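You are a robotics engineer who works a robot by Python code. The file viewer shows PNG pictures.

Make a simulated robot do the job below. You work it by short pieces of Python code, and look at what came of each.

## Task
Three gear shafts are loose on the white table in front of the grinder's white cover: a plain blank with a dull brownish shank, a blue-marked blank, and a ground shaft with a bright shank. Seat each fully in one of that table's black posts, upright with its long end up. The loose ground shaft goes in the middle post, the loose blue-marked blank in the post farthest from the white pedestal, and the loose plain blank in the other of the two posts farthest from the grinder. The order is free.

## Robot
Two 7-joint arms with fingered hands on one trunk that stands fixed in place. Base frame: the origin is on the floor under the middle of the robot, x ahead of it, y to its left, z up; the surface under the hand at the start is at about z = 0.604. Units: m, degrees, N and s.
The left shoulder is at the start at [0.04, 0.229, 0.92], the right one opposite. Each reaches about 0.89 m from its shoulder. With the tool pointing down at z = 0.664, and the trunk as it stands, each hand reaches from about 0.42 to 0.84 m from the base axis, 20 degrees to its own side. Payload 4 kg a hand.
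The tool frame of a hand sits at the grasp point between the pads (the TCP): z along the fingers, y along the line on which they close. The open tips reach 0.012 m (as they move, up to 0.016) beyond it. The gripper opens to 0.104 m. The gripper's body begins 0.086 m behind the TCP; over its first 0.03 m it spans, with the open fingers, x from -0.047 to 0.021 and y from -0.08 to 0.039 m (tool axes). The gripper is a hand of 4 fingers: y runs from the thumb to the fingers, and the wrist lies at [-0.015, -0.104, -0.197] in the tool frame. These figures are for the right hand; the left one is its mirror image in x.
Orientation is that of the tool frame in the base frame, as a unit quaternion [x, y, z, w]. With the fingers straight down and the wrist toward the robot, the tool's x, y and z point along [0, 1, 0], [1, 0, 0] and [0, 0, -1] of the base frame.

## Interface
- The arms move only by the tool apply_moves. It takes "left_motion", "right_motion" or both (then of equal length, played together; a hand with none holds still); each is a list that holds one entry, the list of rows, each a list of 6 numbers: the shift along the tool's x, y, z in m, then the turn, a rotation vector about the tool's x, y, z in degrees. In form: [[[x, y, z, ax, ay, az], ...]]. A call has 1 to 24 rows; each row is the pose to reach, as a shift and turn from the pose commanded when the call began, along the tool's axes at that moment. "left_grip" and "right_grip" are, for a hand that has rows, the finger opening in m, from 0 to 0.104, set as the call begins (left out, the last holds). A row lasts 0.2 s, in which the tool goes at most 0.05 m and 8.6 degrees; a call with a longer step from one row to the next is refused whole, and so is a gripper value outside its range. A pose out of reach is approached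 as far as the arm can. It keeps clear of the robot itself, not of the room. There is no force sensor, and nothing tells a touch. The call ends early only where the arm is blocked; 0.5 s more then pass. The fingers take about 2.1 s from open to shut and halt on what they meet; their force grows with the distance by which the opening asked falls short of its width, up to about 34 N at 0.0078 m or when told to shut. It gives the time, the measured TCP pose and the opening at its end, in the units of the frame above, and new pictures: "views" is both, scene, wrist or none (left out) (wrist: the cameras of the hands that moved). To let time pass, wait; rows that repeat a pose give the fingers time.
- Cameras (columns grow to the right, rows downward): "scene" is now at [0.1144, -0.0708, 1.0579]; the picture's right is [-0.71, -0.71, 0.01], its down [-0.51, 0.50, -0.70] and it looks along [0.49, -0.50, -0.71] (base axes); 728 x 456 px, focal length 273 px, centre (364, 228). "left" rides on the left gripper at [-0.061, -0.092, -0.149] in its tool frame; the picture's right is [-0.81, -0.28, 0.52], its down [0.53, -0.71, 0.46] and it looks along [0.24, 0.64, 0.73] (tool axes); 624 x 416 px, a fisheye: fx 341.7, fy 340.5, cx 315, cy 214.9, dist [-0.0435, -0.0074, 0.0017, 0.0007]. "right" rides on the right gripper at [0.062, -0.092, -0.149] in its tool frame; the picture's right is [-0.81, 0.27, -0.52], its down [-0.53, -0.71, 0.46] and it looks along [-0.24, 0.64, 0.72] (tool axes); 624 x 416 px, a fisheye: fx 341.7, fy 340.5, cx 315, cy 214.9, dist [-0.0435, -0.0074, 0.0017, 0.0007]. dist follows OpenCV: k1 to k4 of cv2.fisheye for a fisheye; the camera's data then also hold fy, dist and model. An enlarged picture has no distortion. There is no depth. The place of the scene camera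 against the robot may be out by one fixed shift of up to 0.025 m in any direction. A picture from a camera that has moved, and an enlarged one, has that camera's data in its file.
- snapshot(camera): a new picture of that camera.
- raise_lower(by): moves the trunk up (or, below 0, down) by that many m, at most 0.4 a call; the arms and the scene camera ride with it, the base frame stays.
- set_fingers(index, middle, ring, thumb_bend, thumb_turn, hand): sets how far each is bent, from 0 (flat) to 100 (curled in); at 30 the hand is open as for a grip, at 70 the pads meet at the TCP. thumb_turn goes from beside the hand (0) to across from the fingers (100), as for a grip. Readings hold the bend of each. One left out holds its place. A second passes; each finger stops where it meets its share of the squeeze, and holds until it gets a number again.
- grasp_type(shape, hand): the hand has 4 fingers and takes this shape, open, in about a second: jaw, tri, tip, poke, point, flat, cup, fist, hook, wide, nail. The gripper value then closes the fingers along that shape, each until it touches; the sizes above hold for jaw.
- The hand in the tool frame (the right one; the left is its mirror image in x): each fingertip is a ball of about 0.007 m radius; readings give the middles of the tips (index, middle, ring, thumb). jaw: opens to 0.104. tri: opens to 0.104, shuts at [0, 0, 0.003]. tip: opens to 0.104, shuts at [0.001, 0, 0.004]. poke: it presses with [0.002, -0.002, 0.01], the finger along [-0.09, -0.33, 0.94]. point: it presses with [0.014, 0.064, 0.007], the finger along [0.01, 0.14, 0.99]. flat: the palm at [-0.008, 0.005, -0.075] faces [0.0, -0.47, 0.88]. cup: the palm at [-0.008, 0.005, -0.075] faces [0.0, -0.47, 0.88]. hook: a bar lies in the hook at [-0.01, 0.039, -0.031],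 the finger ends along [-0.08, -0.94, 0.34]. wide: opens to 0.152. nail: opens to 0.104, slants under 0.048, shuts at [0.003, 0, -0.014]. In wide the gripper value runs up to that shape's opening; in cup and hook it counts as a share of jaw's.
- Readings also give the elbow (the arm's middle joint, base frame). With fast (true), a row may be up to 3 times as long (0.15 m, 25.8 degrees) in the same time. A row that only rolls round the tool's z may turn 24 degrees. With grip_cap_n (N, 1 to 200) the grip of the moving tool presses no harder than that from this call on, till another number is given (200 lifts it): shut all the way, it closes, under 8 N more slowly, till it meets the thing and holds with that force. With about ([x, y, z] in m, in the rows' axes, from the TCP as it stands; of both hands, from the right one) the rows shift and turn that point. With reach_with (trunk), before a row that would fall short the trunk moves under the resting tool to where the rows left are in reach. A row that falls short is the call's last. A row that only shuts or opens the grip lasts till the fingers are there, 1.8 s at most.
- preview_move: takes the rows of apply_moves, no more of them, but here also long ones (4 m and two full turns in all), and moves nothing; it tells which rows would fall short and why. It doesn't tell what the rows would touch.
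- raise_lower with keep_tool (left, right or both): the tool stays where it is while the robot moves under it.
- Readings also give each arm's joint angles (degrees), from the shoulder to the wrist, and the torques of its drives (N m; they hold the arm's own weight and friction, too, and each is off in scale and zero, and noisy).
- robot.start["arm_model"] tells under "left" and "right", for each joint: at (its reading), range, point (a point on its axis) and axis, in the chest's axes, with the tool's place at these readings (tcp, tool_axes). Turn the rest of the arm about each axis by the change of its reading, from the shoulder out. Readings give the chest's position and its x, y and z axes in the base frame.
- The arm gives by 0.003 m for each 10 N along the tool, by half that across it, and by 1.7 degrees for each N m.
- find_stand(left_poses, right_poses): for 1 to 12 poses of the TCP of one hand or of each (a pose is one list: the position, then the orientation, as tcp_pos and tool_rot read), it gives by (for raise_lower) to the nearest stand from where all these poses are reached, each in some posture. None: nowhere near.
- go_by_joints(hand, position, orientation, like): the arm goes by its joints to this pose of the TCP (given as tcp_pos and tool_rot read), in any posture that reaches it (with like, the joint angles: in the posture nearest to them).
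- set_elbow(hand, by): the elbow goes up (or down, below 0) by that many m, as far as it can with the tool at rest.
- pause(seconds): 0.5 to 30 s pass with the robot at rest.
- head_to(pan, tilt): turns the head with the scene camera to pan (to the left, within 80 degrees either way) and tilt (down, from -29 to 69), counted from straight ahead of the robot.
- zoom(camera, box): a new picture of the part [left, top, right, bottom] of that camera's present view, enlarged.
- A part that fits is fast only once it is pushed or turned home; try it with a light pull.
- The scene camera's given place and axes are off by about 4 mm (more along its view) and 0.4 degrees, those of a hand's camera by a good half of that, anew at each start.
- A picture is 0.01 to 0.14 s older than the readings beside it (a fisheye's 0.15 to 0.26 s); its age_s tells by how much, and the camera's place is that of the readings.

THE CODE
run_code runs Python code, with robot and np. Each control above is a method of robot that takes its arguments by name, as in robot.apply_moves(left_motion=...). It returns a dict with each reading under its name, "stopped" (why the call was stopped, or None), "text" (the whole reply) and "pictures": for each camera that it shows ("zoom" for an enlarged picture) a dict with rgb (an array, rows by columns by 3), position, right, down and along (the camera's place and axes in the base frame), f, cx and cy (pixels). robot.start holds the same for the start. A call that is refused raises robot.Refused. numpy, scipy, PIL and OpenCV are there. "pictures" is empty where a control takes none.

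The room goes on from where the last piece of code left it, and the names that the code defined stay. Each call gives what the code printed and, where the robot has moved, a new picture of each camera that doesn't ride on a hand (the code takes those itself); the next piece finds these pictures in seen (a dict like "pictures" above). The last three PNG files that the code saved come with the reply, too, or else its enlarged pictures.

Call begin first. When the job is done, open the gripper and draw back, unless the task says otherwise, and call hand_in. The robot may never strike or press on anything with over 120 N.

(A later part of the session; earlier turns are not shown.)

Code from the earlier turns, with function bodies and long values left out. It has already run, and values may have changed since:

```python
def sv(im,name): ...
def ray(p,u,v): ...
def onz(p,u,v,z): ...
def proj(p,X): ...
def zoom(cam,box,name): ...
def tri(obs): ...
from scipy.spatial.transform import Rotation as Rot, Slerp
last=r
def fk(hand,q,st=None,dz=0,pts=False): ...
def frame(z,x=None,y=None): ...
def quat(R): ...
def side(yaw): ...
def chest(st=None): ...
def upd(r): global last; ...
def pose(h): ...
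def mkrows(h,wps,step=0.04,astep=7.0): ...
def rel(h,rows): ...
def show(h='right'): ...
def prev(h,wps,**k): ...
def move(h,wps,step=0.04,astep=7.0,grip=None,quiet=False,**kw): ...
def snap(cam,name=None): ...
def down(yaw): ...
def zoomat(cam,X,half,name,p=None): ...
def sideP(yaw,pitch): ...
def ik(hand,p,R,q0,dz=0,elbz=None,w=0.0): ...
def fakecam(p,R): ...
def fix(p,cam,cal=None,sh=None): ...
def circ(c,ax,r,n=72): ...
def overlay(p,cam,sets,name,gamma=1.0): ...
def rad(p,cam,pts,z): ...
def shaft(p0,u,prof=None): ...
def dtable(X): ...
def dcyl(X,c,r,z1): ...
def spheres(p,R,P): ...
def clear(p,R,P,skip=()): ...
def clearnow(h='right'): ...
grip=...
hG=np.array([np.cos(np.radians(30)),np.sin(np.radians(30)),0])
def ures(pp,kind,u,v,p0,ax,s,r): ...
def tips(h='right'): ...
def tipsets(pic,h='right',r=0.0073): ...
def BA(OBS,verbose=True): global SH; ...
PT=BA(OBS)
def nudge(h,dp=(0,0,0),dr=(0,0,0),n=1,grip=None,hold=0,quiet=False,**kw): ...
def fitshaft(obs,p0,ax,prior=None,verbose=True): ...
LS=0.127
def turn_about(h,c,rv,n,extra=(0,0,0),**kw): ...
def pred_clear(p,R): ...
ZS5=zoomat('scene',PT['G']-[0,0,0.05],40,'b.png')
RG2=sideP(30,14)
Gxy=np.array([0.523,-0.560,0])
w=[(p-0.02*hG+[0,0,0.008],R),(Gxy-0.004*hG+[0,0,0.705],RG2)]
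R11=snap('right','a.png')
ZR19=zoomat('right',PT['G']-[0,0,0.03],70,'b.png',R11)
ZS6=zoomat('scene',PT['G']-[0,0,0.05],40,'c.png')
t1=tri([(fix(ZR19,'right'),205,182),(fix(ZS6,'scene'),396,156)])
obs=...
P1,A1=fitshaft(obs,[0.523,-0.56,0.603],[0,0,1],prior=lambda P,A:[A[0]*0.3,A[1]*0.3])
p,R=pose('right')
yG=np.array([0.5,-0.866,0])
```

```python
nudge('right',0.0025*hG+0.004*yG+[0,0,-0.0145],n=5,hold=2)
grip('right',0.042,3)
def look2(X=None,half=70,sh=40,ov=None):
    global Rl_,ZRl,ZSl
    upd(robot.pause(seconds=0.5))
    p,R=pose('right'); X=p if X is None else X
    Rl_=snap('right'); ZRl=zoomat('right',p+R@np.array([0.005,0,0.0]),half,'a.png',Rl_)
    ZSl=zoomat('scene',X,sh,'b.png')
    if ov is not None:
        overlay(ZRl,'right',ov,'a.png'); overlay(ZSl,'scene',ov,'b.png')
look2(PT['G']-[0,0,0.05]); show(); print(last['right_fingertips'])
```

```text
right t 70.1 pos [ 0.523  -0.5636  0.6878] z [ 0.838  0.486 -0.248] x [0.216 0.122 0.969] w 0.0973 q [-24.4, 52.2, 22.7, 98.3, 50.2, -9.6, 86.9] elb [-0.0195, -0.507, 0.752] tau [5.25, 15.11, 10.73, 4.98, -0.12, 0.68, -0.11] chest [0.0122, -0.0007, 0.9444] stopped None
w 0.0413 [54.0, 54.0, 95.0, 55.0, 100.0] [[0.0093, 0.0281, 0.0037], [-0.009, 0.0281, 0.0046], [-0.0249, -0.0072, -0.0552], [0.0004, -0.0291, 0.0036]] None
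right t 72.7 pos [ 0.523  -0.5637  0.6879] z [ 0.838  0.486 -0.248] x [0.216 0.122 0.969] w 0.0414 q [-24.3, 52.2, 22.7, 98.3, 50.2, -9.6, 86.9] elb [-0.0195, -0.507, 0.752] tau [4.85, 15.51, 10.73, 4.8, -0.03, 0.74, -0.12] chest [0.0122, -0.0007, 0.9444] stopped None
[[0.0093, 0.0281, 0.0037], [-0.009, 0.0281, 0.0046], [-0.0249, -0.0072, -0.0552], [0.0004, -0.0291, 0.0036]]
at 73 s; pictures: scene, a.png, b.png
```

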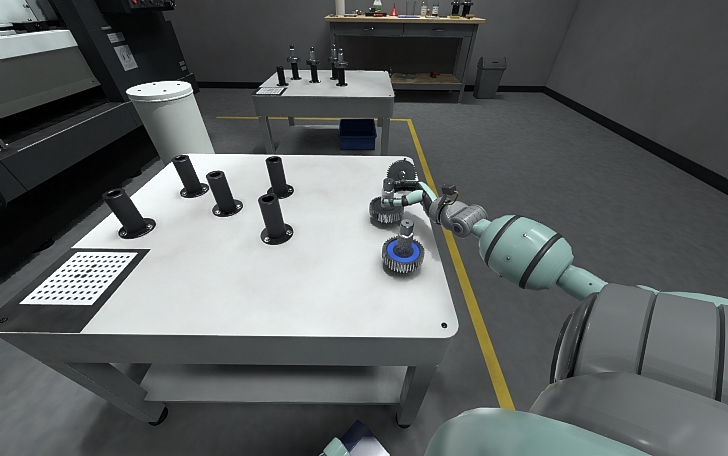

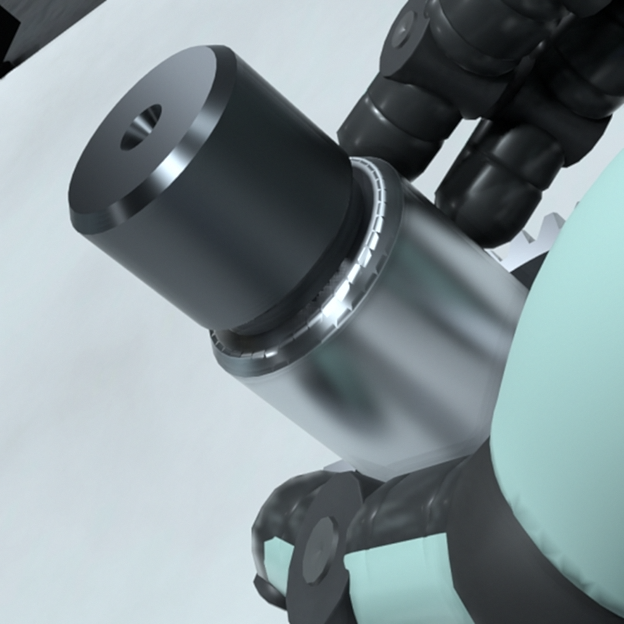

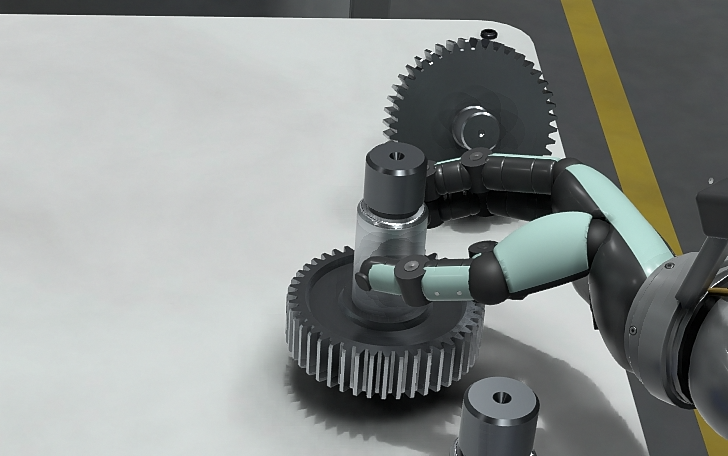

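```python
nudge('right',-0.001*hG,n=1,quiet=True)
grip('right',0.030,3); upd(robot.pause(seconds=0.5)); print(last['right_gripper_width'],last['right_fingertips'])
look2(PT['G']-[0,0,0.05]); sv(ZRl['rgb'],'c.png')
if last['right_gripper_width']>0.0285:
    grip('right',0.025,3); upd(robot.pause(seconds=0.5))
    look2(PT['G']-[0,0,0.05]); show(); print(last['right_bend'],last['right_fingertips'])
```

```text
w 0.0308 [59.0, 59.0, 100.0, 58.0, 100.0] [[0.0089, 0.0214, 0.0043], [-0.009, 0.0205, 0.0036], [-0.0249, -0.0068, -0.063], [0.0002, -0.0232, 0.0031]] None
0.0309 [[0.0089, 0.0214, 0.0043], [-0.0093, 0.0219, 0.0032], [-0.0254, -0.0058, -0.0611], [0.0002, -0.0238, 0.0034]]
w 0.0269 [59.0, 59.0, 100.0, 59.0, 100.0] [[0.0089, 0.0214, 0.0043], [-0.0085, 0.0205, 0.0039], [-0.0248, -0.0042, -0.0647], [0.0, -0.0234, 0.003]] None
right t 78.4 pos [ 0.522  -0.5648  0.6884] z [ 0.838  0.486 -0.248] x [0.216 0.122 0.969] w 0.0278 q [-24.5, 52.2, 22.9, 98.4, 50.2, -9.6, 86.9] elb [-0.0157, -0.5104, 0.751] tau [4.84, 15.19, 9.99, 5.16, 0.0, 0.71, -0.09] chest [0.0123, -0.0008, 0.9444] stopped None
[60.0, 60.0, 100.0, 59.0, 100.0] [[0.0098, 0.0199, 0.0033], [-0.0085, 0.0205, 0.0039], [-0.0248, -0.0042, -0.0647], [-0.0003, -0.0219, 0.0028]]
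at 78 s; pictures: scene, c.png, a.png, b.png
```

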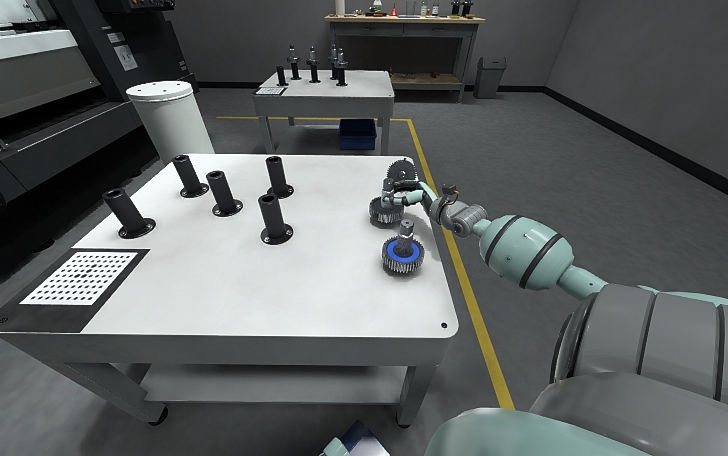

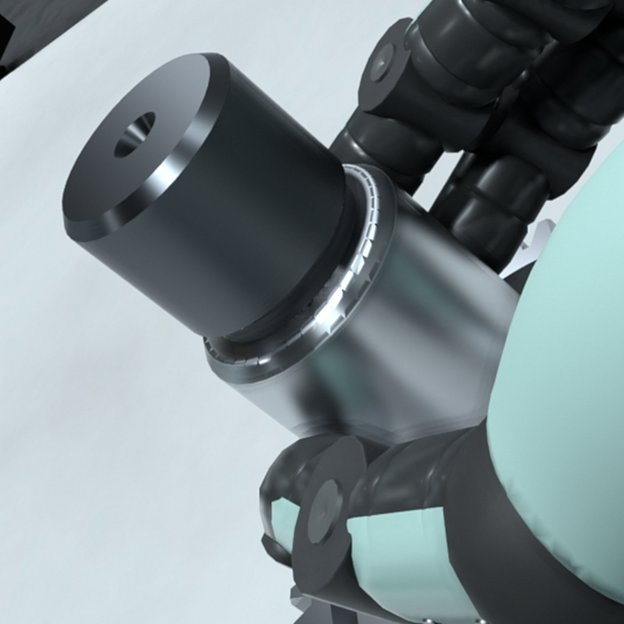

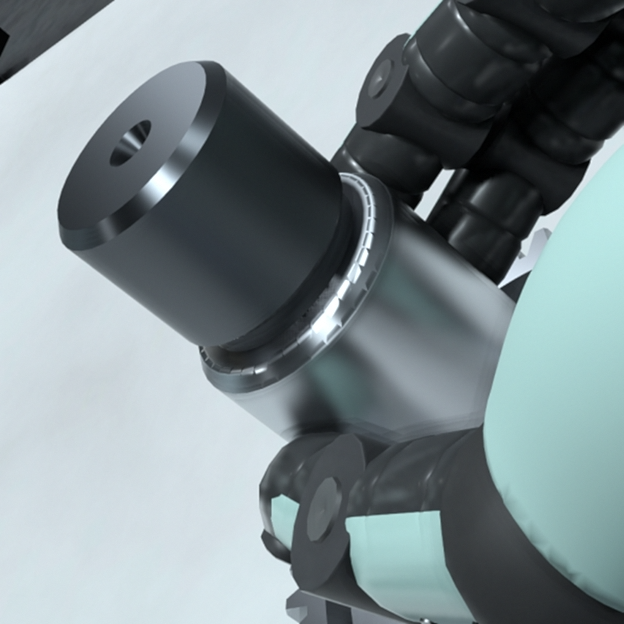

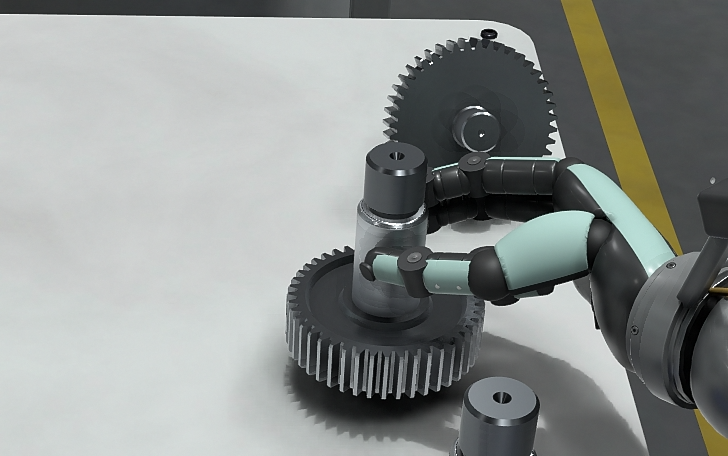

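```python
grip('right',0.020,3); upd(robot.pause(seconds=1.0)); show(); print(last['right_bend'],last['right_fingertips'])
look2(PT['G']-[0,0,0.05]); sv(ZRl['rgb'],'c.png'); ZRa=ZRl
if last['right_gripper_width']>0.024:
    nudge('right',(0,0,0.012),n=6,hold=2)
    look2(PT['G']-[0,0,0.05]); show(); print(last['right_bend'],last['right_fingertips'])
```

```text
w 0.0232 [60.0, 60.0, 100.0, 58.0, 100.0] [[0.0098, 0.0199, 0.0033], [-0.0076, 0.0196, 0.0034], [-0.0248, -0.0042, -0.0647], [0.0006, -0.0215, 0.0036]] None
right t 80.5 pos [ 0.5219 -0.5646  0.6885] z [ 0.838  0.486 -0.248] x [0.216 0.122 0.969] w 0.0236 q [-24.5, 52.1, 22.9, 98.4, 50.2, -9.7, 86.9] elb [-0.0167, -0.5078, 0.7487] tau [4.31, 14.8, 10.99, 5.32, -0.08, 0.82, -0.06] chest [0.0123, -0.0007, 0.9444] stopped None
[60.0, 60.0, 100.0, 59.0, 100.0] [[0.0098, 0.0199, 0.0033], [-0.0094, 0.0198, 0.0041], [-0.0248, -0.0042, -0.0647], [0.0003, -0.0219, 0.0026]]
at 81 s; pictures: scene, a.png, b.png, c.png
```

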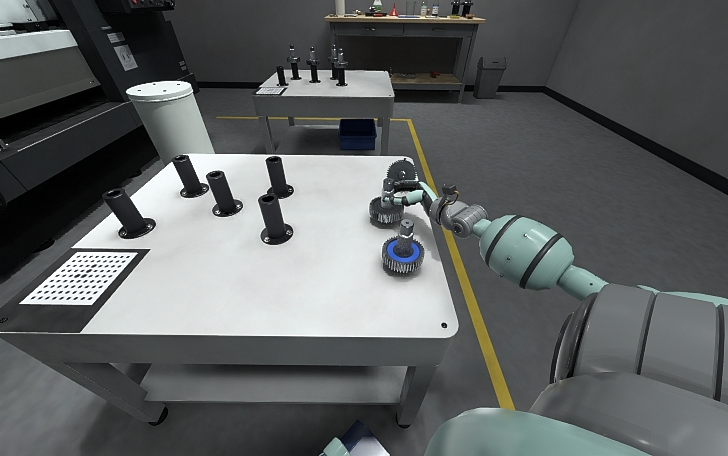

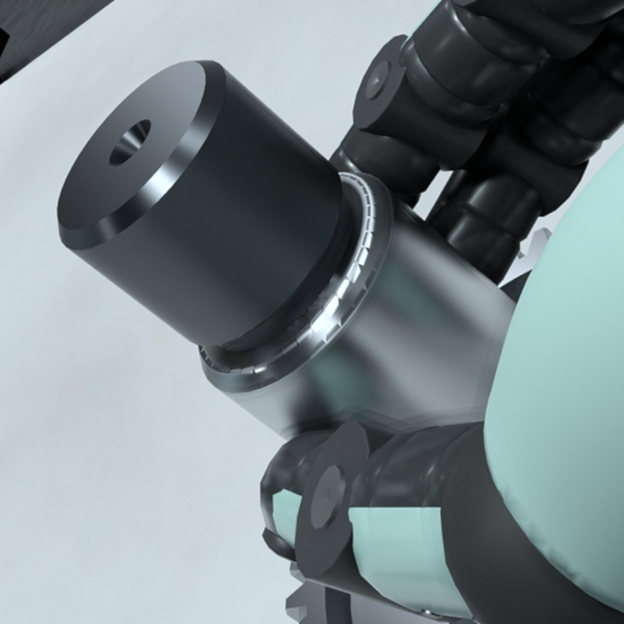

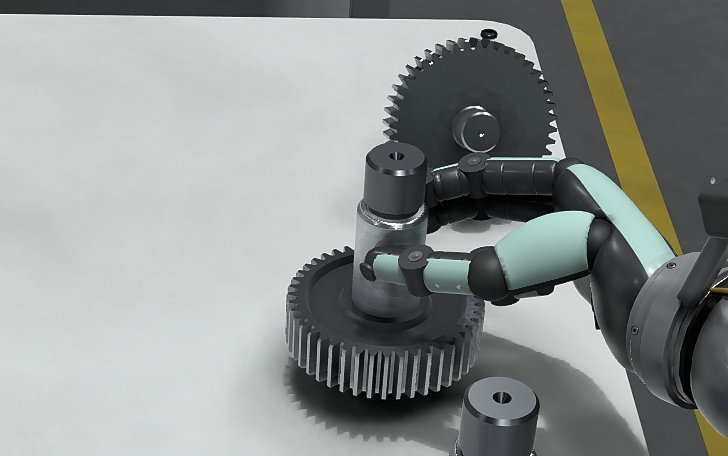

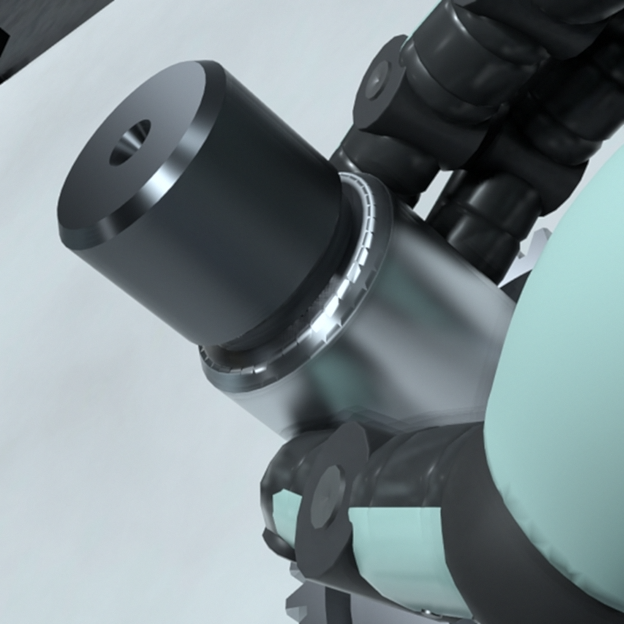

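```python
TAU0=np.array(last['right_joint torques'])
nudge('right',(0,0,0.012),n=6,hold=2)
look2(PT['G']-[0,0,0.05]); show(); print(last['right_bend'],last['right_fingertips'])
```

```text
right t 82.9 pos [ 0.5218 -0.5645  0.6982] z [ 0.84   0.485 -0.242] x [0.211 0.119 0.97 ] w 0.0241 q [-24.8, 52.1, 24.2, 99.5, 50.3, -10.7, 87.0] elb [-0.0178, -0.506, 0.7512] tau [11.06, 19.26, 18.46, 9.24, 0.38, 2.67, 0.46] chest [0.0131, 0.0002, 0.9452] stopped None
right t 83.4 pos [ 0.5218 -0.5645  0.6984] z [ 0.841  0.485 -0.241] x [0.209 0.121 0.97 ] w 0.0239 q [-24.8, 52.1, 24.2, 99.5, 50.3, -10.6, 87.0] elb [-0.0178, -0.506, 0.7512] tau [10.99, 18.88, 18.03, 8.83, 0.31, 2.49, 0.42] chest [0.0131, 0.0002, 0.9452] stopped None
[60.0, 60.0, 100.0, 59.0, 100.0] [[0.0075, 0.0196, 0.0046], [-0.0083, 0.02, 0.0039], [-0.0248, -0.0042, -0.0647], [-0.0011, -0.0218, 0.0033]]
at 83 s; pictures: scene, a.png, b.png
```

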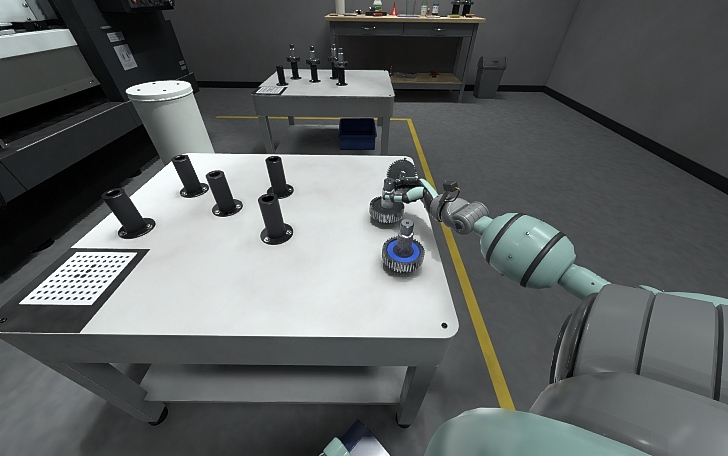

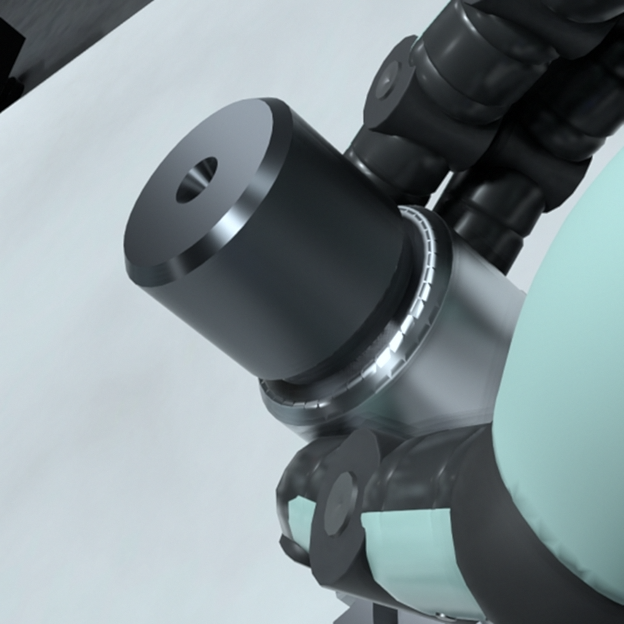

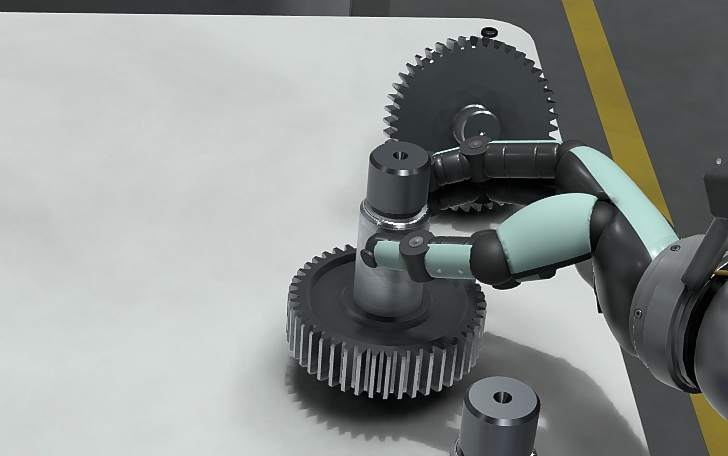

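```python
def Jz(h='right'):
    q=np.array(last[h+'_joint angles']); J=[]
    for i in range(7):
        d=np.zeros(7);d[i]=0.1; J.append((fk(h,q+d)[0]-fk(h,q-d)[0])/np.radians(0.2))
    return np.array(J)
def load(t0,h='right'):
    J=Jz(h); dt=np.array(last[h+'_joint torques'])-t0
    print('dtau',dt.round(2),'Jz',J[:,2].round(3),'Fz',(dt@J[:,2]/(J[:,2]@J[:,2])).round(1))
load(TAU0)
nudge('right',(0,0,-0.004),n=2,hold=1)
grip('right',0.042,3)
nudge('right',(0,0,-0.009),n=3,hold=2)
look2(PT['G']-[0,0,0.05]); show(); print(last['right_bend'],last['right_fingertips'])
```

```text
dtau [6.57 3.08 7.31 3.82 0.26 1.65 0.45] Jz [0.469 0.302 0.459 0.301 0.033 0.218 0.036] Fz 13.4
right t 84.5 pos [ 0.5225 -0.5639  0.6958] z [ 0.841  0.486 -0.24 ] x [0.205 0.125 0.971] w 0.0242 q [-24.7, 52.2, 23.8, 99.1, 50.3, -9.8, 86.8] elb [-0.0194, -0.5103, 0.7514] tau [5.29, 15.57, 12.13, 6.24, 0.08, 1.05, 0.17] chest [0.0126, 0.0003, 0.9453] stopped None
w 0.0427 [54.0, 54.0, 95.0, 53.0, 100.0] [[0.0086, 0.028, 0.0041], [-0.0095, 0.0284, 0.0036], [-0.0257, -0.0069, -0.0552], [-0.001, -0.0292, 0.0032]] None
right t 87.2 pos [ 0.5213 -0.5643  0.6869] z [ 0.841  0.485 -0.241] x [0.209 0.121 0.97 ] w 0.0427 q [-24.4, 52.0, 22.6, 98.1, 50.4, -8.8, 86.5] elb [-0.0181, -0.505, 0.7484] tau [5.25, 14.5, 10.68, 5.13, -0.07, 0.68, -0.12] chest [0.0122, 0.0006, 0.9453] stopped None
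right t 87.7 pos [ 0.5213 -0.5643  0.6871] z [ 0.841  0.485 -0.241] x [0.209 0.121 0.97 ] w 0.0427 q [-24.4, 52.0, 22.6, 98.1, 50.4, -8.8, 86.5] elb [-0.0181, -0.505, 0.7484] tau [4.74, 15.18, 10.73, 5.0, -0.1, 0.73, -0.13] chest [0.0122, 0.0006, 0.9453] stopped None
[54.0, 54.0, 95.0, 53.0, 100.0] [[0.0086, 0.028, 0.0041], [-0.0095, 0.0284, 0.0036], [-0.0257, -0.0069, -0.0552], [-0.001, -0.0292, 0.0032]]
at 88 s; pictures: scene, a.png, b.png
```

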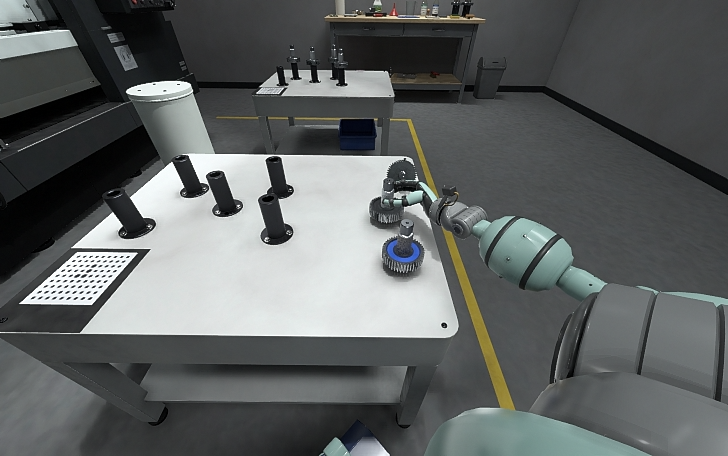

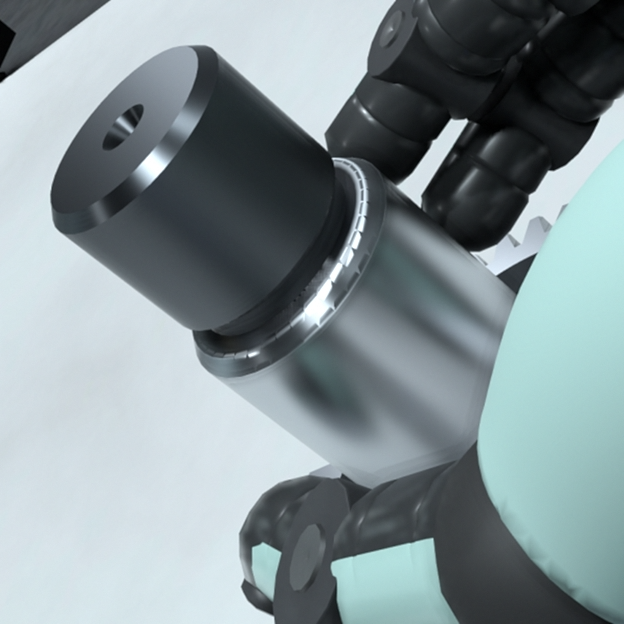

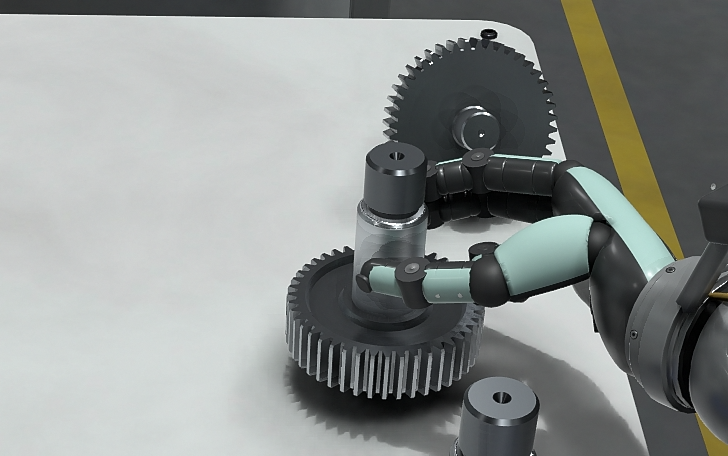

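```python
nudge('right',0.001*hG,n=1,quiet=True)
grip('right',0.026,2); grip('right',0.0,3); upd(robot.pause(seconds=1.0))
look2(PT['G']-[0,0,0.05]); show(); print(last['right_bend'],last['right_fingertips']); sv(ZRl['rgb'],'c.png')
TAU0=np.array(last['right_joint torques']); ZRa=ZRl
```

```text
w 0.0263 [60.0, 59.0, 100.0, 59.0, 100.0] [[0.0083, 0.0207, 0.0043], [-0.008, 0.0209, 0.0042], [-0.0247, -0.0056, -0.063], [0.0001, -0.0226, 0.0034]] None
w 0.0233 [60.0, 60.0, 100.0, 59.0, 100.0] [[0.0077, 0.0204, 0.0035], [-0.0052, 0.0201, 0.0052], [-0.025, -0.0045, -0.065], [0.0, -0.0208, 0.0034]] None
right t 92.4 pos [ 0.5224 -0.5629  0.687 ] z [ 0.841  0.486 -0.24 ] x [0.205 0.125 0.971] w 0.0233 q [-24.1, 52.0, 22.4, 98.1, 50.3, -8.8, 86.4] elb [-0.0179, -0.5083, 0.7489] tau [4.98, 14.48, 10.03, 4.9, 0.02, 0.79, 0.1] chest [0.0124, 0.0005, 0.9453] stopped None
[60.0, 60.0, 100.0, 59.0, 100.0] [[0.0088, 0.0186, 0.0042], [-0.0147, 0.0202, 0.004], [-0.025, -0.004, -0.0664], [-0.0001, -0.0213, 0.0032]]
at 92 s; pictures: scene, a.png, b.png, c.png
```

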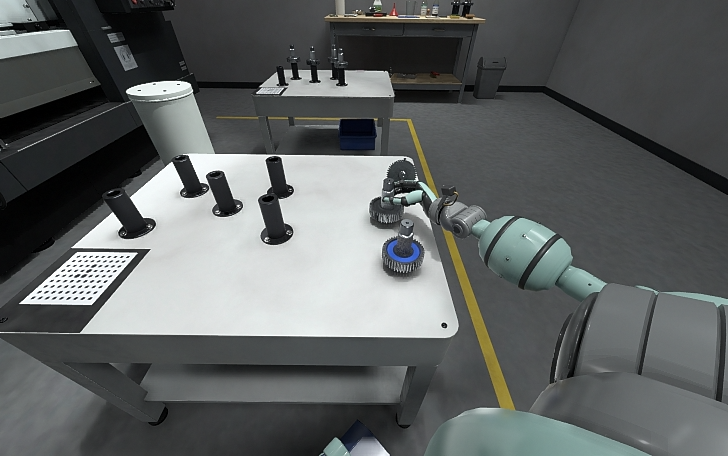

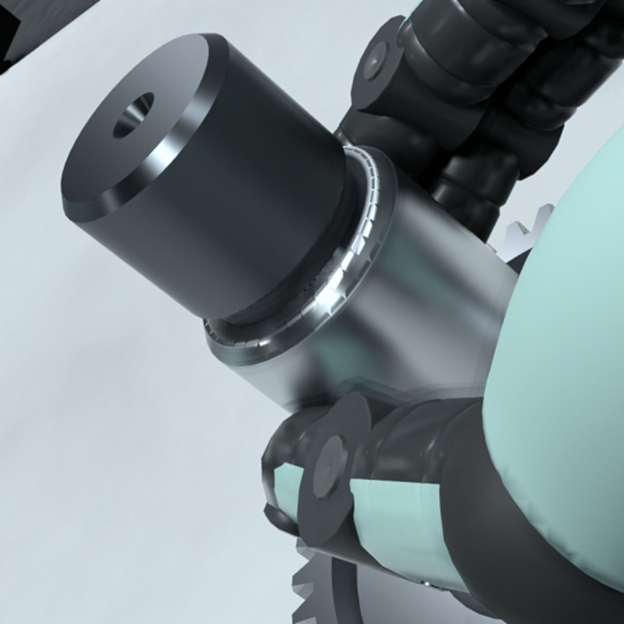

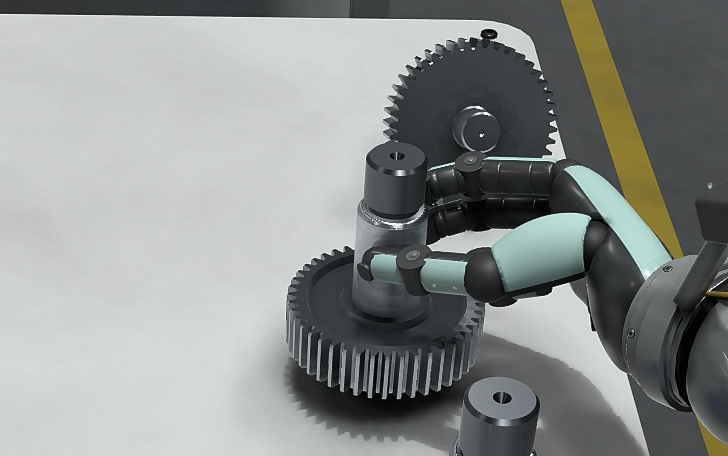

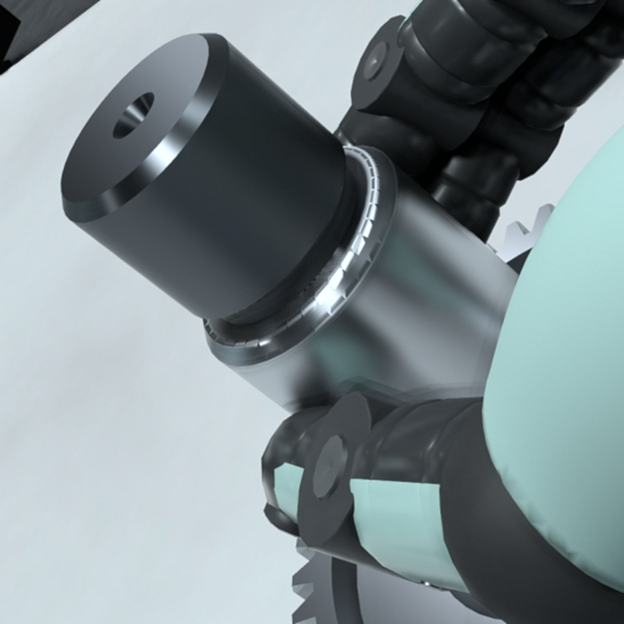

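```python
for i in range(3):
    upd(robot.pause(seconds=0.5)); print(last['right_gripper_width'],last['right_fingertips'])
nudge('right',(0,0,0.012),n=8,hold=2)
look2(PT['G']-[0,0,0.05]); show(); print(last['right_bend'],last['right_fingertips']); load(TAU0)
```

```text
0.0222 [[0.0101, 0.02, 0.0039], [-0.0074, 0.019, 0.0031], [-0.025, -0.004, -0.0664], [0.0024, -0.0218, 0.0022]]
0.0219 [[0.01, 0.0188, 0.0033], [-0.0059, 0.02, 0.0039], [-0.025, -0.004, -0.0664], [0.0024, -0.0218, 0.0022]]
0.0219 [[0.01, 0.0188, 0.0033], [-0.0059, 0.02, 0.0039], [-0.025, -0.004, -0.0664], [0.0024, -0.0218, 0.0022]]
right t 96.4 pos [ 0.5228 -0.5639  0.7029] z [ 0.841  0.487 -0.237] x [0.202 0.123 0.972] w 0.0062 q [-24.5, 52.2, 24.4, 99.6, 50.5, -10.8, 86.9] elb [-0.0164, -0.5057, 0.7509] tau [3.94, 15.17, 9.33, 4.41, -0.13, 0.28, -0.27] chest [0.0129, 0.0007, 0.9466] stopped None
right t 96.9 pos [ 0.523  -0.5636  0.7036] z [ 0.841  0.487 -0.237] x [0.202 0.123 0.972] w 0.0051 q [-24.6, 52.3, 24.4, 99.6, 50.5, -10.7, 86.9] elb [-0.0181, -0.5073, 0.7506] tau [3.32, 14.08, 7.6, 3.59, -0.17, 0.21, -0.24] chest [0.0129, 0.0007, 0.9465] stopped None
[70.0, 72.0, 100.0, 69.0, 99.0] [[0.0087, 0.0082, 0.0031], [-0.0093, 0.0031, 0.0008], [-0.025, -0.0035, -0.0664], [0.0067, 0.0018, -0.0014]]
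dtau [-1.66 -0.4  -2.43 -1.31 -0.19 -0.58 -0.34] Jz [0.471 0.303 0.46  0.3   0.033 0.218 0.037] Fz -3.8
at 97 s; pictures: scene, a.png, b.png
```

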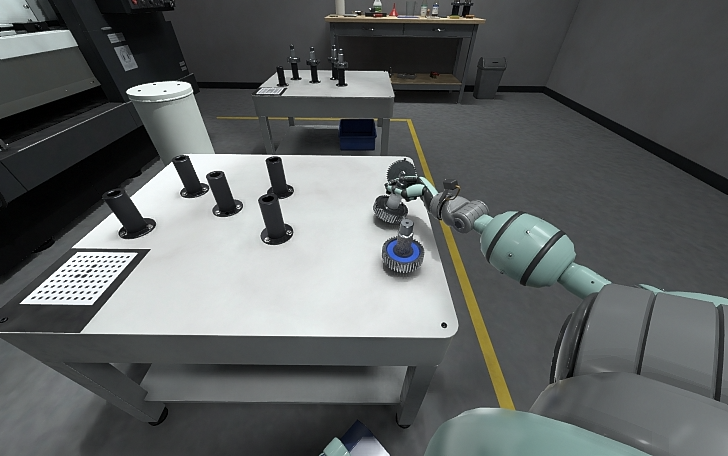

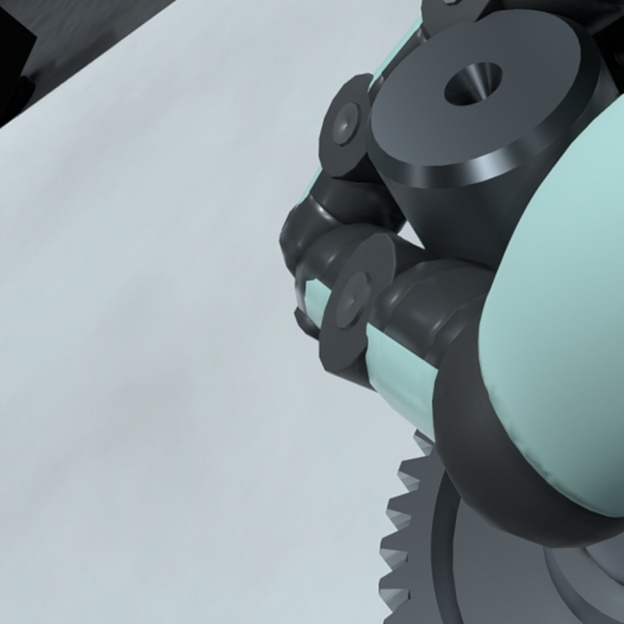

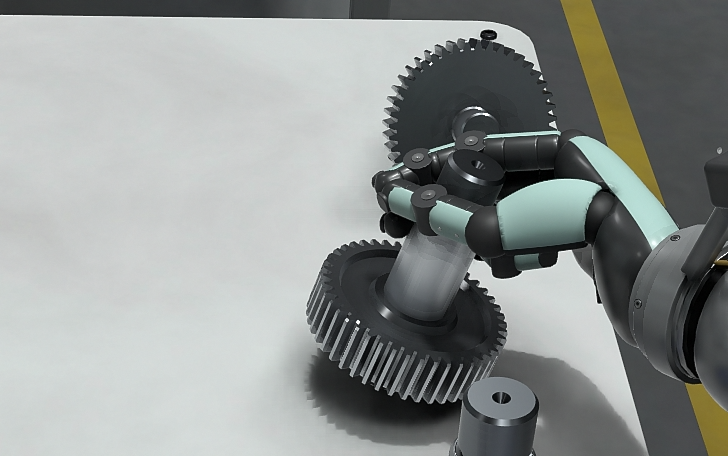

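```python
print(tri([(fix(ZRl,'right'),474,84),(fix(ZSl,'scene'),478,164)]))
obs=[(ZRl,'right','pt',474,84,LS,0),(ZSl,'scene','pt',478,164,LS,0),
(ZSl,'scene','sil',390,275,0,0.0165),(ZSl,'scene','sil',462,283,0,0.0165),(ZSl,'scene','circ',306,312,0.025,0.0465),(ZSl,'scene','circ',430,404,0.025,0.0465),(ZSl,'scene','circ',360,379,0.025,0.0465),(ZSl,'scene','circ',507,326,0.051,0.0465),
(ZRl,'right','circ',379,578,0.051,0.0465),(ZRl,'right','circ',398,468,0.051,0.0465)]
P0,A0=fitshaft(obs,[0.524,-0.562,0.606],[-0.25,-0.15,0.95])
overlay(ZSl,'scene',shaft(P0,A0),'a.png'); overlay(ZRl,'right',shaft(P0,A0),'b.png')
p,R=pose('right'); print('in tool',R.T@(P0-p),R.T@A0,[ (R.T@(P0+A0*s-p)).round(4) for s in (0.051,0.075,0.1,0.127)])
for nm in 'MC':
  for depth in (0.035,0.045,0.055,0.062):
    for pitch in (0,10,20):
        c=np.array([0,0.005,-depth]); best=[]
        d=PT[nm][:2]-[0.052,-0.229]; y0=np.degrees(np.arctan2(d[1],d[0]))+np.degrees(np.arctan2(0.109,(0.197-depth)*np.cos(np.radians(pitch))))
        R_=sideP(y0,pitch); tp=np.array([*PT[nm][:2],0.80])-R_@c
        print(nm,depth,pitch,round(y0),robot.find_stand(right_poses=[tp.tolist()+quat(R_)])['text'][:30])
```

```text
(array([ 0.4968, -0.5863,  0.7297]), array([0.0006, 0.0006]))
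p0 [ 0.5192 -0.5562  0.6082] axis [-0.178 -0.236  0.955] tilt 17.2 res [-0.4  0.3 -0.8  0.  -0.1  0.2 -0.4  0.  -0.7 -1.   0.1 -0.2  0.8 -0.9]
in tool [-0.09255291 -0.0087717   0.02302325] [ 0.86291952  0.11914268 -0.49109564] [array([-0.0485, -0.0027, -0.002 ]), array([-0.0278,  0.0002, -0.0138]), array([-0.0063,  0.0031, -0.0261]), array([ 0.017 ,  0.0064, -0.0393])]
M 0.035 0 32 by: None
M 0.035 10 32 by: None
M 0.035 20 34 by: None
M 0.045 0 34 by: None
M 0.045 10 34 by: None
M 0.045 20 35 by: None
M 0.055 0 35 by: None
M 0.055 10 36 by: None
M 0.055 20 37 by: None
M 0.062 0 37 by: None
M 0.062 10 37 by: None
M 0.062 20 39 by: None
C 0.035 0 21 by: None
C 0.035 10 21 by: None
C 0.035 20 22 by: None
C 0.045 0 22 by: None
C 0.045 10 23 by: None
C 0.045 20 24 by: None
C 0.055 0 24 by: None
C 0.055 10 25 by: None
C 0.055 20 26 by: None
C 0.062 0 26 by: None
C 0.062 10 26 by: None
C 0.062 20 27 by: None
at 97 s; pictures: scene, a.png, b.png
```

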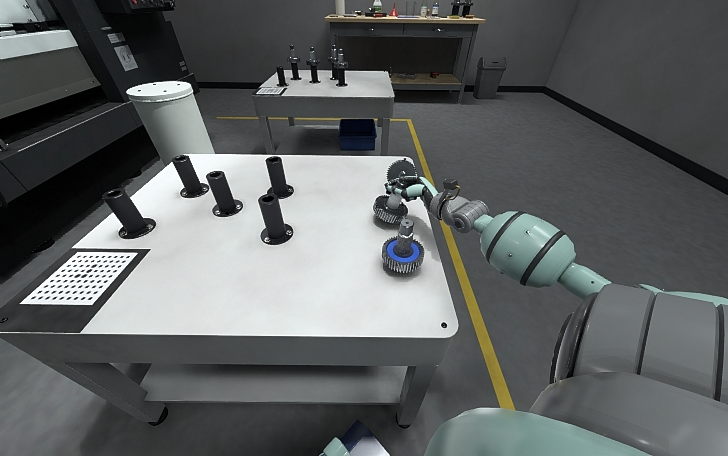

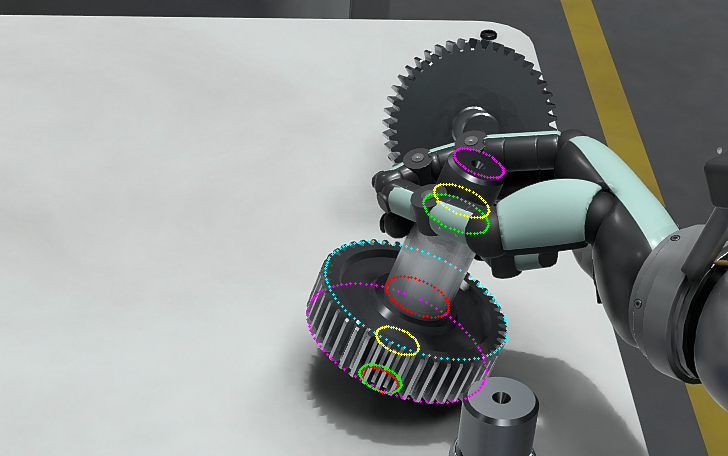

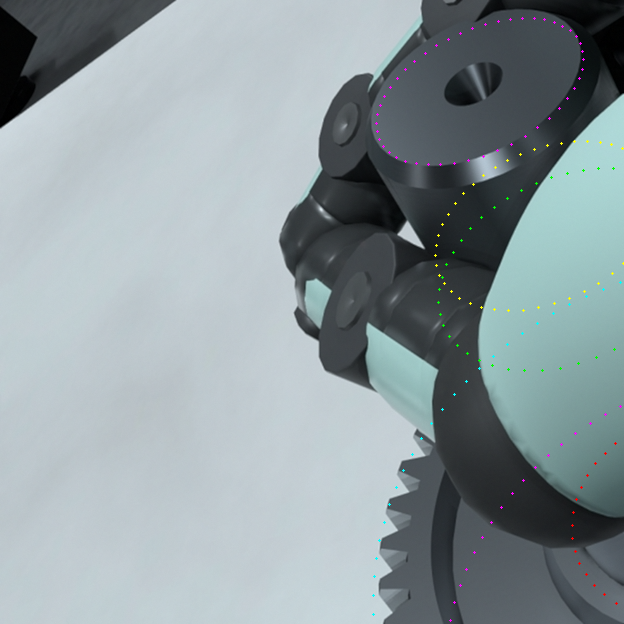

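```python
obs+=[(ZRl,'right','sil',400,208,0,0.0137)]
P0,A0=fitshaft(obs,[0.524,-0.562,0.606],[-0.25,-0.15,0.95])
cpts=circ(P0,A0,0.0098); cp=cpts[cpts[:,2].argmin()]; cp[2]=0.604
axr=np.cross(A0,[0,0,1]); ang=np.degrees(np.arcsin(np.linalg.norm(axr))); axr/=np.linalg.norm(axr)
p,R=pose('right'); Q=Rot.from_rotvec(np.radians(axr*ang)).as_matrix()
pc=pred_clear(cp+Q@(p-cp),Q@R); print(pc,cp,ang)
if pc['blue'][0]>0.012:
    turn_about('right',cp,axr*(ang-1),10,extra=(0,0,0.001)); clearnow()
    look2(PT['G']-[0,0,0.05],half=90,ov=shaft([0.523,-0.560,0.603],[0,0,1]))
    print(last['right_bend'],last['right_fingertips'])
for nm in 'M':
  for depth in (0.035,0.045,0.055,0.065):
    for pitch in (0,15):
        c=np.array([0,0.005,-depth])
        d=PT[nm][:2]-[0.052,-0.229]; y0=np.degrees(np.arctan2(d[1],d[0]))+np.degrees(np.arctan2(0.109,(0.197-depth)*np.cos(np.radians(pitch))))
        R_=sideP(y0,pitch); tp=np.array([*PT[nm][:2],0.81])-R_@c
        t=robot.preview_move(right_motion=[rel('right',[(p+[0,0,0.15],R),(np.array([0.7,-0.35,0.85]),R_),(tp,R_)])])['text']
        print(nm,depth,pitch,round(y0),t.split('\n')[0][:330])
```

```text
p0 [ 0.5192 -0.5562  0.6082] axis [-0.178 -0.236  0.955] tilt 17.2 res [-0.4  0.3 -0.8  0.  -0.1  0.2 -0.4  0.  -0.7 -1.   0.1 -0.2  0.8 -0.9
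 -0. ]
{'table': (0.091, 'hand'), 'blue': (0.021, 'hand')} [ 0.51368913 -0.56372988  0.604     ] 17.22062076988805
right t 99.3 pos [ 0.5402 -0.5427  0.6972] z [ 0.778  0.406 -0.48 ] x [0.361 0.336 0.87 ] w 0.0035 q [-17.6, 51.1, 22.5, 105.2, 34.3, -28.6, 87.1] elb [0.0057, -0.505, 0.7395] tau [3.87, 13.1, 7.56, 4.75, 0.04, 0.14, -0.06] chest [0.0127, 0.0001, 0.9451] stopped None
clear {'table': (0.09, 'hand'), 'blue': (0.024, 'hand')}
[70.0, 72.0, 100.0, 70.0, 99.0] [[0.0082, 0.0086, 0.004], [-0.0093, 0.0031, 0.0008], [-0.025, -0.0035, -0.0664], [0.0067, 0.0018, -0.0014]]
M 0.035 0 32 right hand would fall short: row 3 (row 3: the arm is stretched; short by 0.008 m and 0.0 degrees; the last pose is in reach with the trunk moved by -0.05 m; with reach_with the robot looks for a place from which the rows are in reach)
M 0.035 15 33 every row is in reach
M 0.045 0 34 right hand would fall short: row 3 (row 3: the arm is stretched; short by 0.016 m and 0.0 degrees; the last pose is in reach with the trunk moved by -0.1 m; with reach_with the robot looks for a place from which the rows are in reach)
M 0.045 15 35 right hand would fall short: row 3 (row 3: the arm is stretched; short by 0.008 m and 0.0 degrees; the last pose is in reach with the trunk moved by -0.05 m; with reach_with the robot looks for a place from which the rows are in reach)
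M 0.055 0 35 right hand would fall short: row 3 (row 3: the arm is stretched; short by 0.025 m and 0.0 degrees; no clear posture reaches the last pose from here; with reach_with the robot looks for a place from which the rows are in reach)
M 0.055 15 36 right hand would fall short: row 3 (row 3: the arm is stretched; short by 0.018 m and 0.0 degrees; no clear posture reaches the last pose from here; with reach_with the robot looks for a place from which the rows are in reach)
M 0.065 0 37 right hand would fall short: row 3 (row 3: the arm is stretched; short by 0.035 m and 0.0 degrees; no clear posture reaches the last pose from here; with reach_with the robot looks for a place from which the rows are in reach)
M 0.065 15 38 right hand would fall short: row 3 (row 3: the arm is stretched; short by 0.028 m and 0.0 degrees; no clear posture reaches the last pose from here; with reach_with the robot looks for a place from which the rows are in reach)
at 100 s; pictures: scene, a.png, b.png
```

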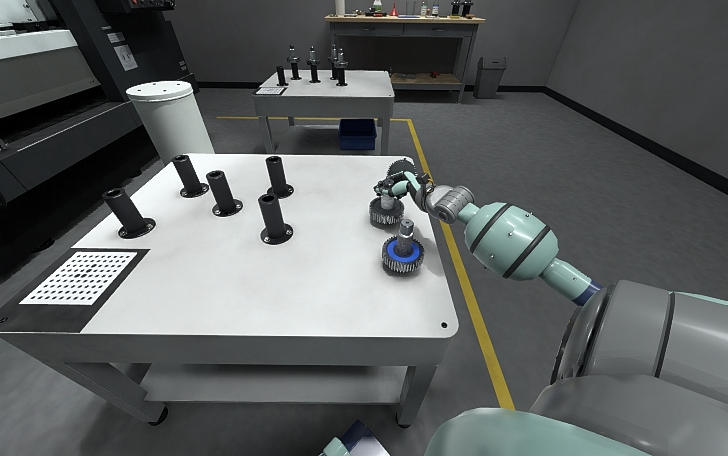

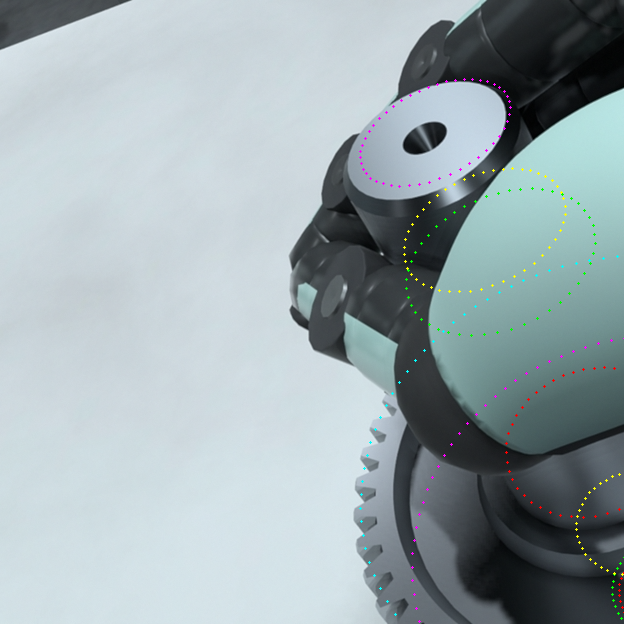

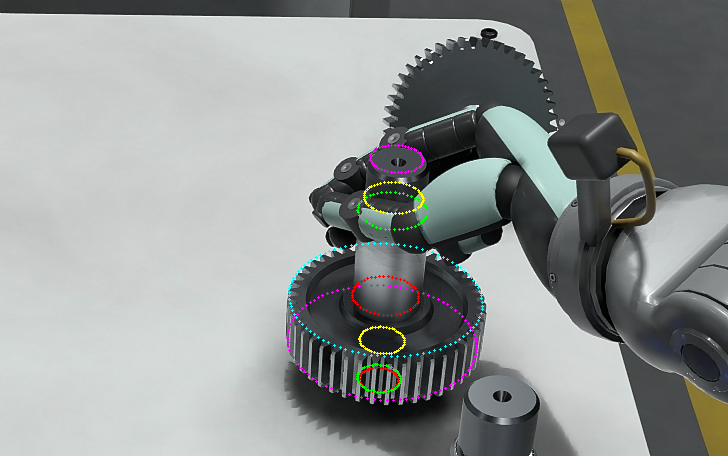

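```python
nudge('right',(-0.001,-0.001,0.001),n=1,quiet=True)
grip('right',0.03,1); grip('right',0.07,2)
p,R=pose('right')
move('right',[(p-0.02*hG+[0,0,0.008],R),(p-0.04*hG+[0,0,0.09],R),(np.array([0.50,-0.575,0.82]),sideP(30,14))],step=0.012,astep=4); clearnow()
ZSl=zoomat('scene',PT['G']-[0,0,0.05],40,'b.png')
pl,Rl=pose('left'); print(pl)
w=[([0.50,0.10,0.93],down(-60))]
t=prev('left',w)
if 'every row' in t: move('left',w)
```

```text
w 0.0299 [59.0, 57.0, 95.0, 59.0, 100.0] [[0.0094, 0.0223, 0.0039], [-0.0089, 0.0238, 0.0044], [-0.0247, -0.0077, -0.0566], [0.0017, -0.0229, 0.003]] None
w 0.0712 [43.0, 43.0, 95.0, 43.0, 99.0] [[0.0087, 0.0422, 0.0042], [-0.009, 0.0417, 0.0045], [-0.0245, -0.0079, -0.0547], [0.0, -0.0424, 0.0032]] None
right t 106.6 pos [ 0.4984 -0.5773  0.8193] z [ 0.841  0.484 -0.243] x [0.213 0.118 0.97 ] w 0.0715 q [-30.1, 54.4, 44.6, 109.7, 61.0, -28.0, 83.8] elb [-0.0339, -0.5182, 0.7751] tau [4.56, 15.69, 10.72, 4.33, -0.13, 0.75, -0.03] chest [0.0127, -0.0001, 0.9452] stopped None
  err [-0.0016 -0.0023 -0.0007] 0.27
clear {'table': (0.185, 'fore')}
[0.556  0.1226 0.993 ]
preview: every row is in reach
left fingertips at the last pose, as now bent (base frame): [[0.524, 0.046, 0.926], [0.54, 0.054, 0.925], [0.555, 0.061, 0.929], [0.471, 0.151, 0.927]]
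left t 108.9 pos [0.501  0.0968 0.9287] z [-0.001 -0.002 -1.   ] x [ 0.866  0.5   -0.002] w 0.1037 q [90.7, 40.4, -57.7, 105.2, 94.9, -84.1, 6.5] elb [0.3201, 0.433, 0.9656] tau [20.67, -0.23, 4.41, 0.42, -0.34, 0.42, -0.03] chest [0.0131, -0.0008, 0.9436] stopped None
  err [ 0.001  -0.0032 -0.0013] 0.16
at 109 s; pictures: scene, b.png
```

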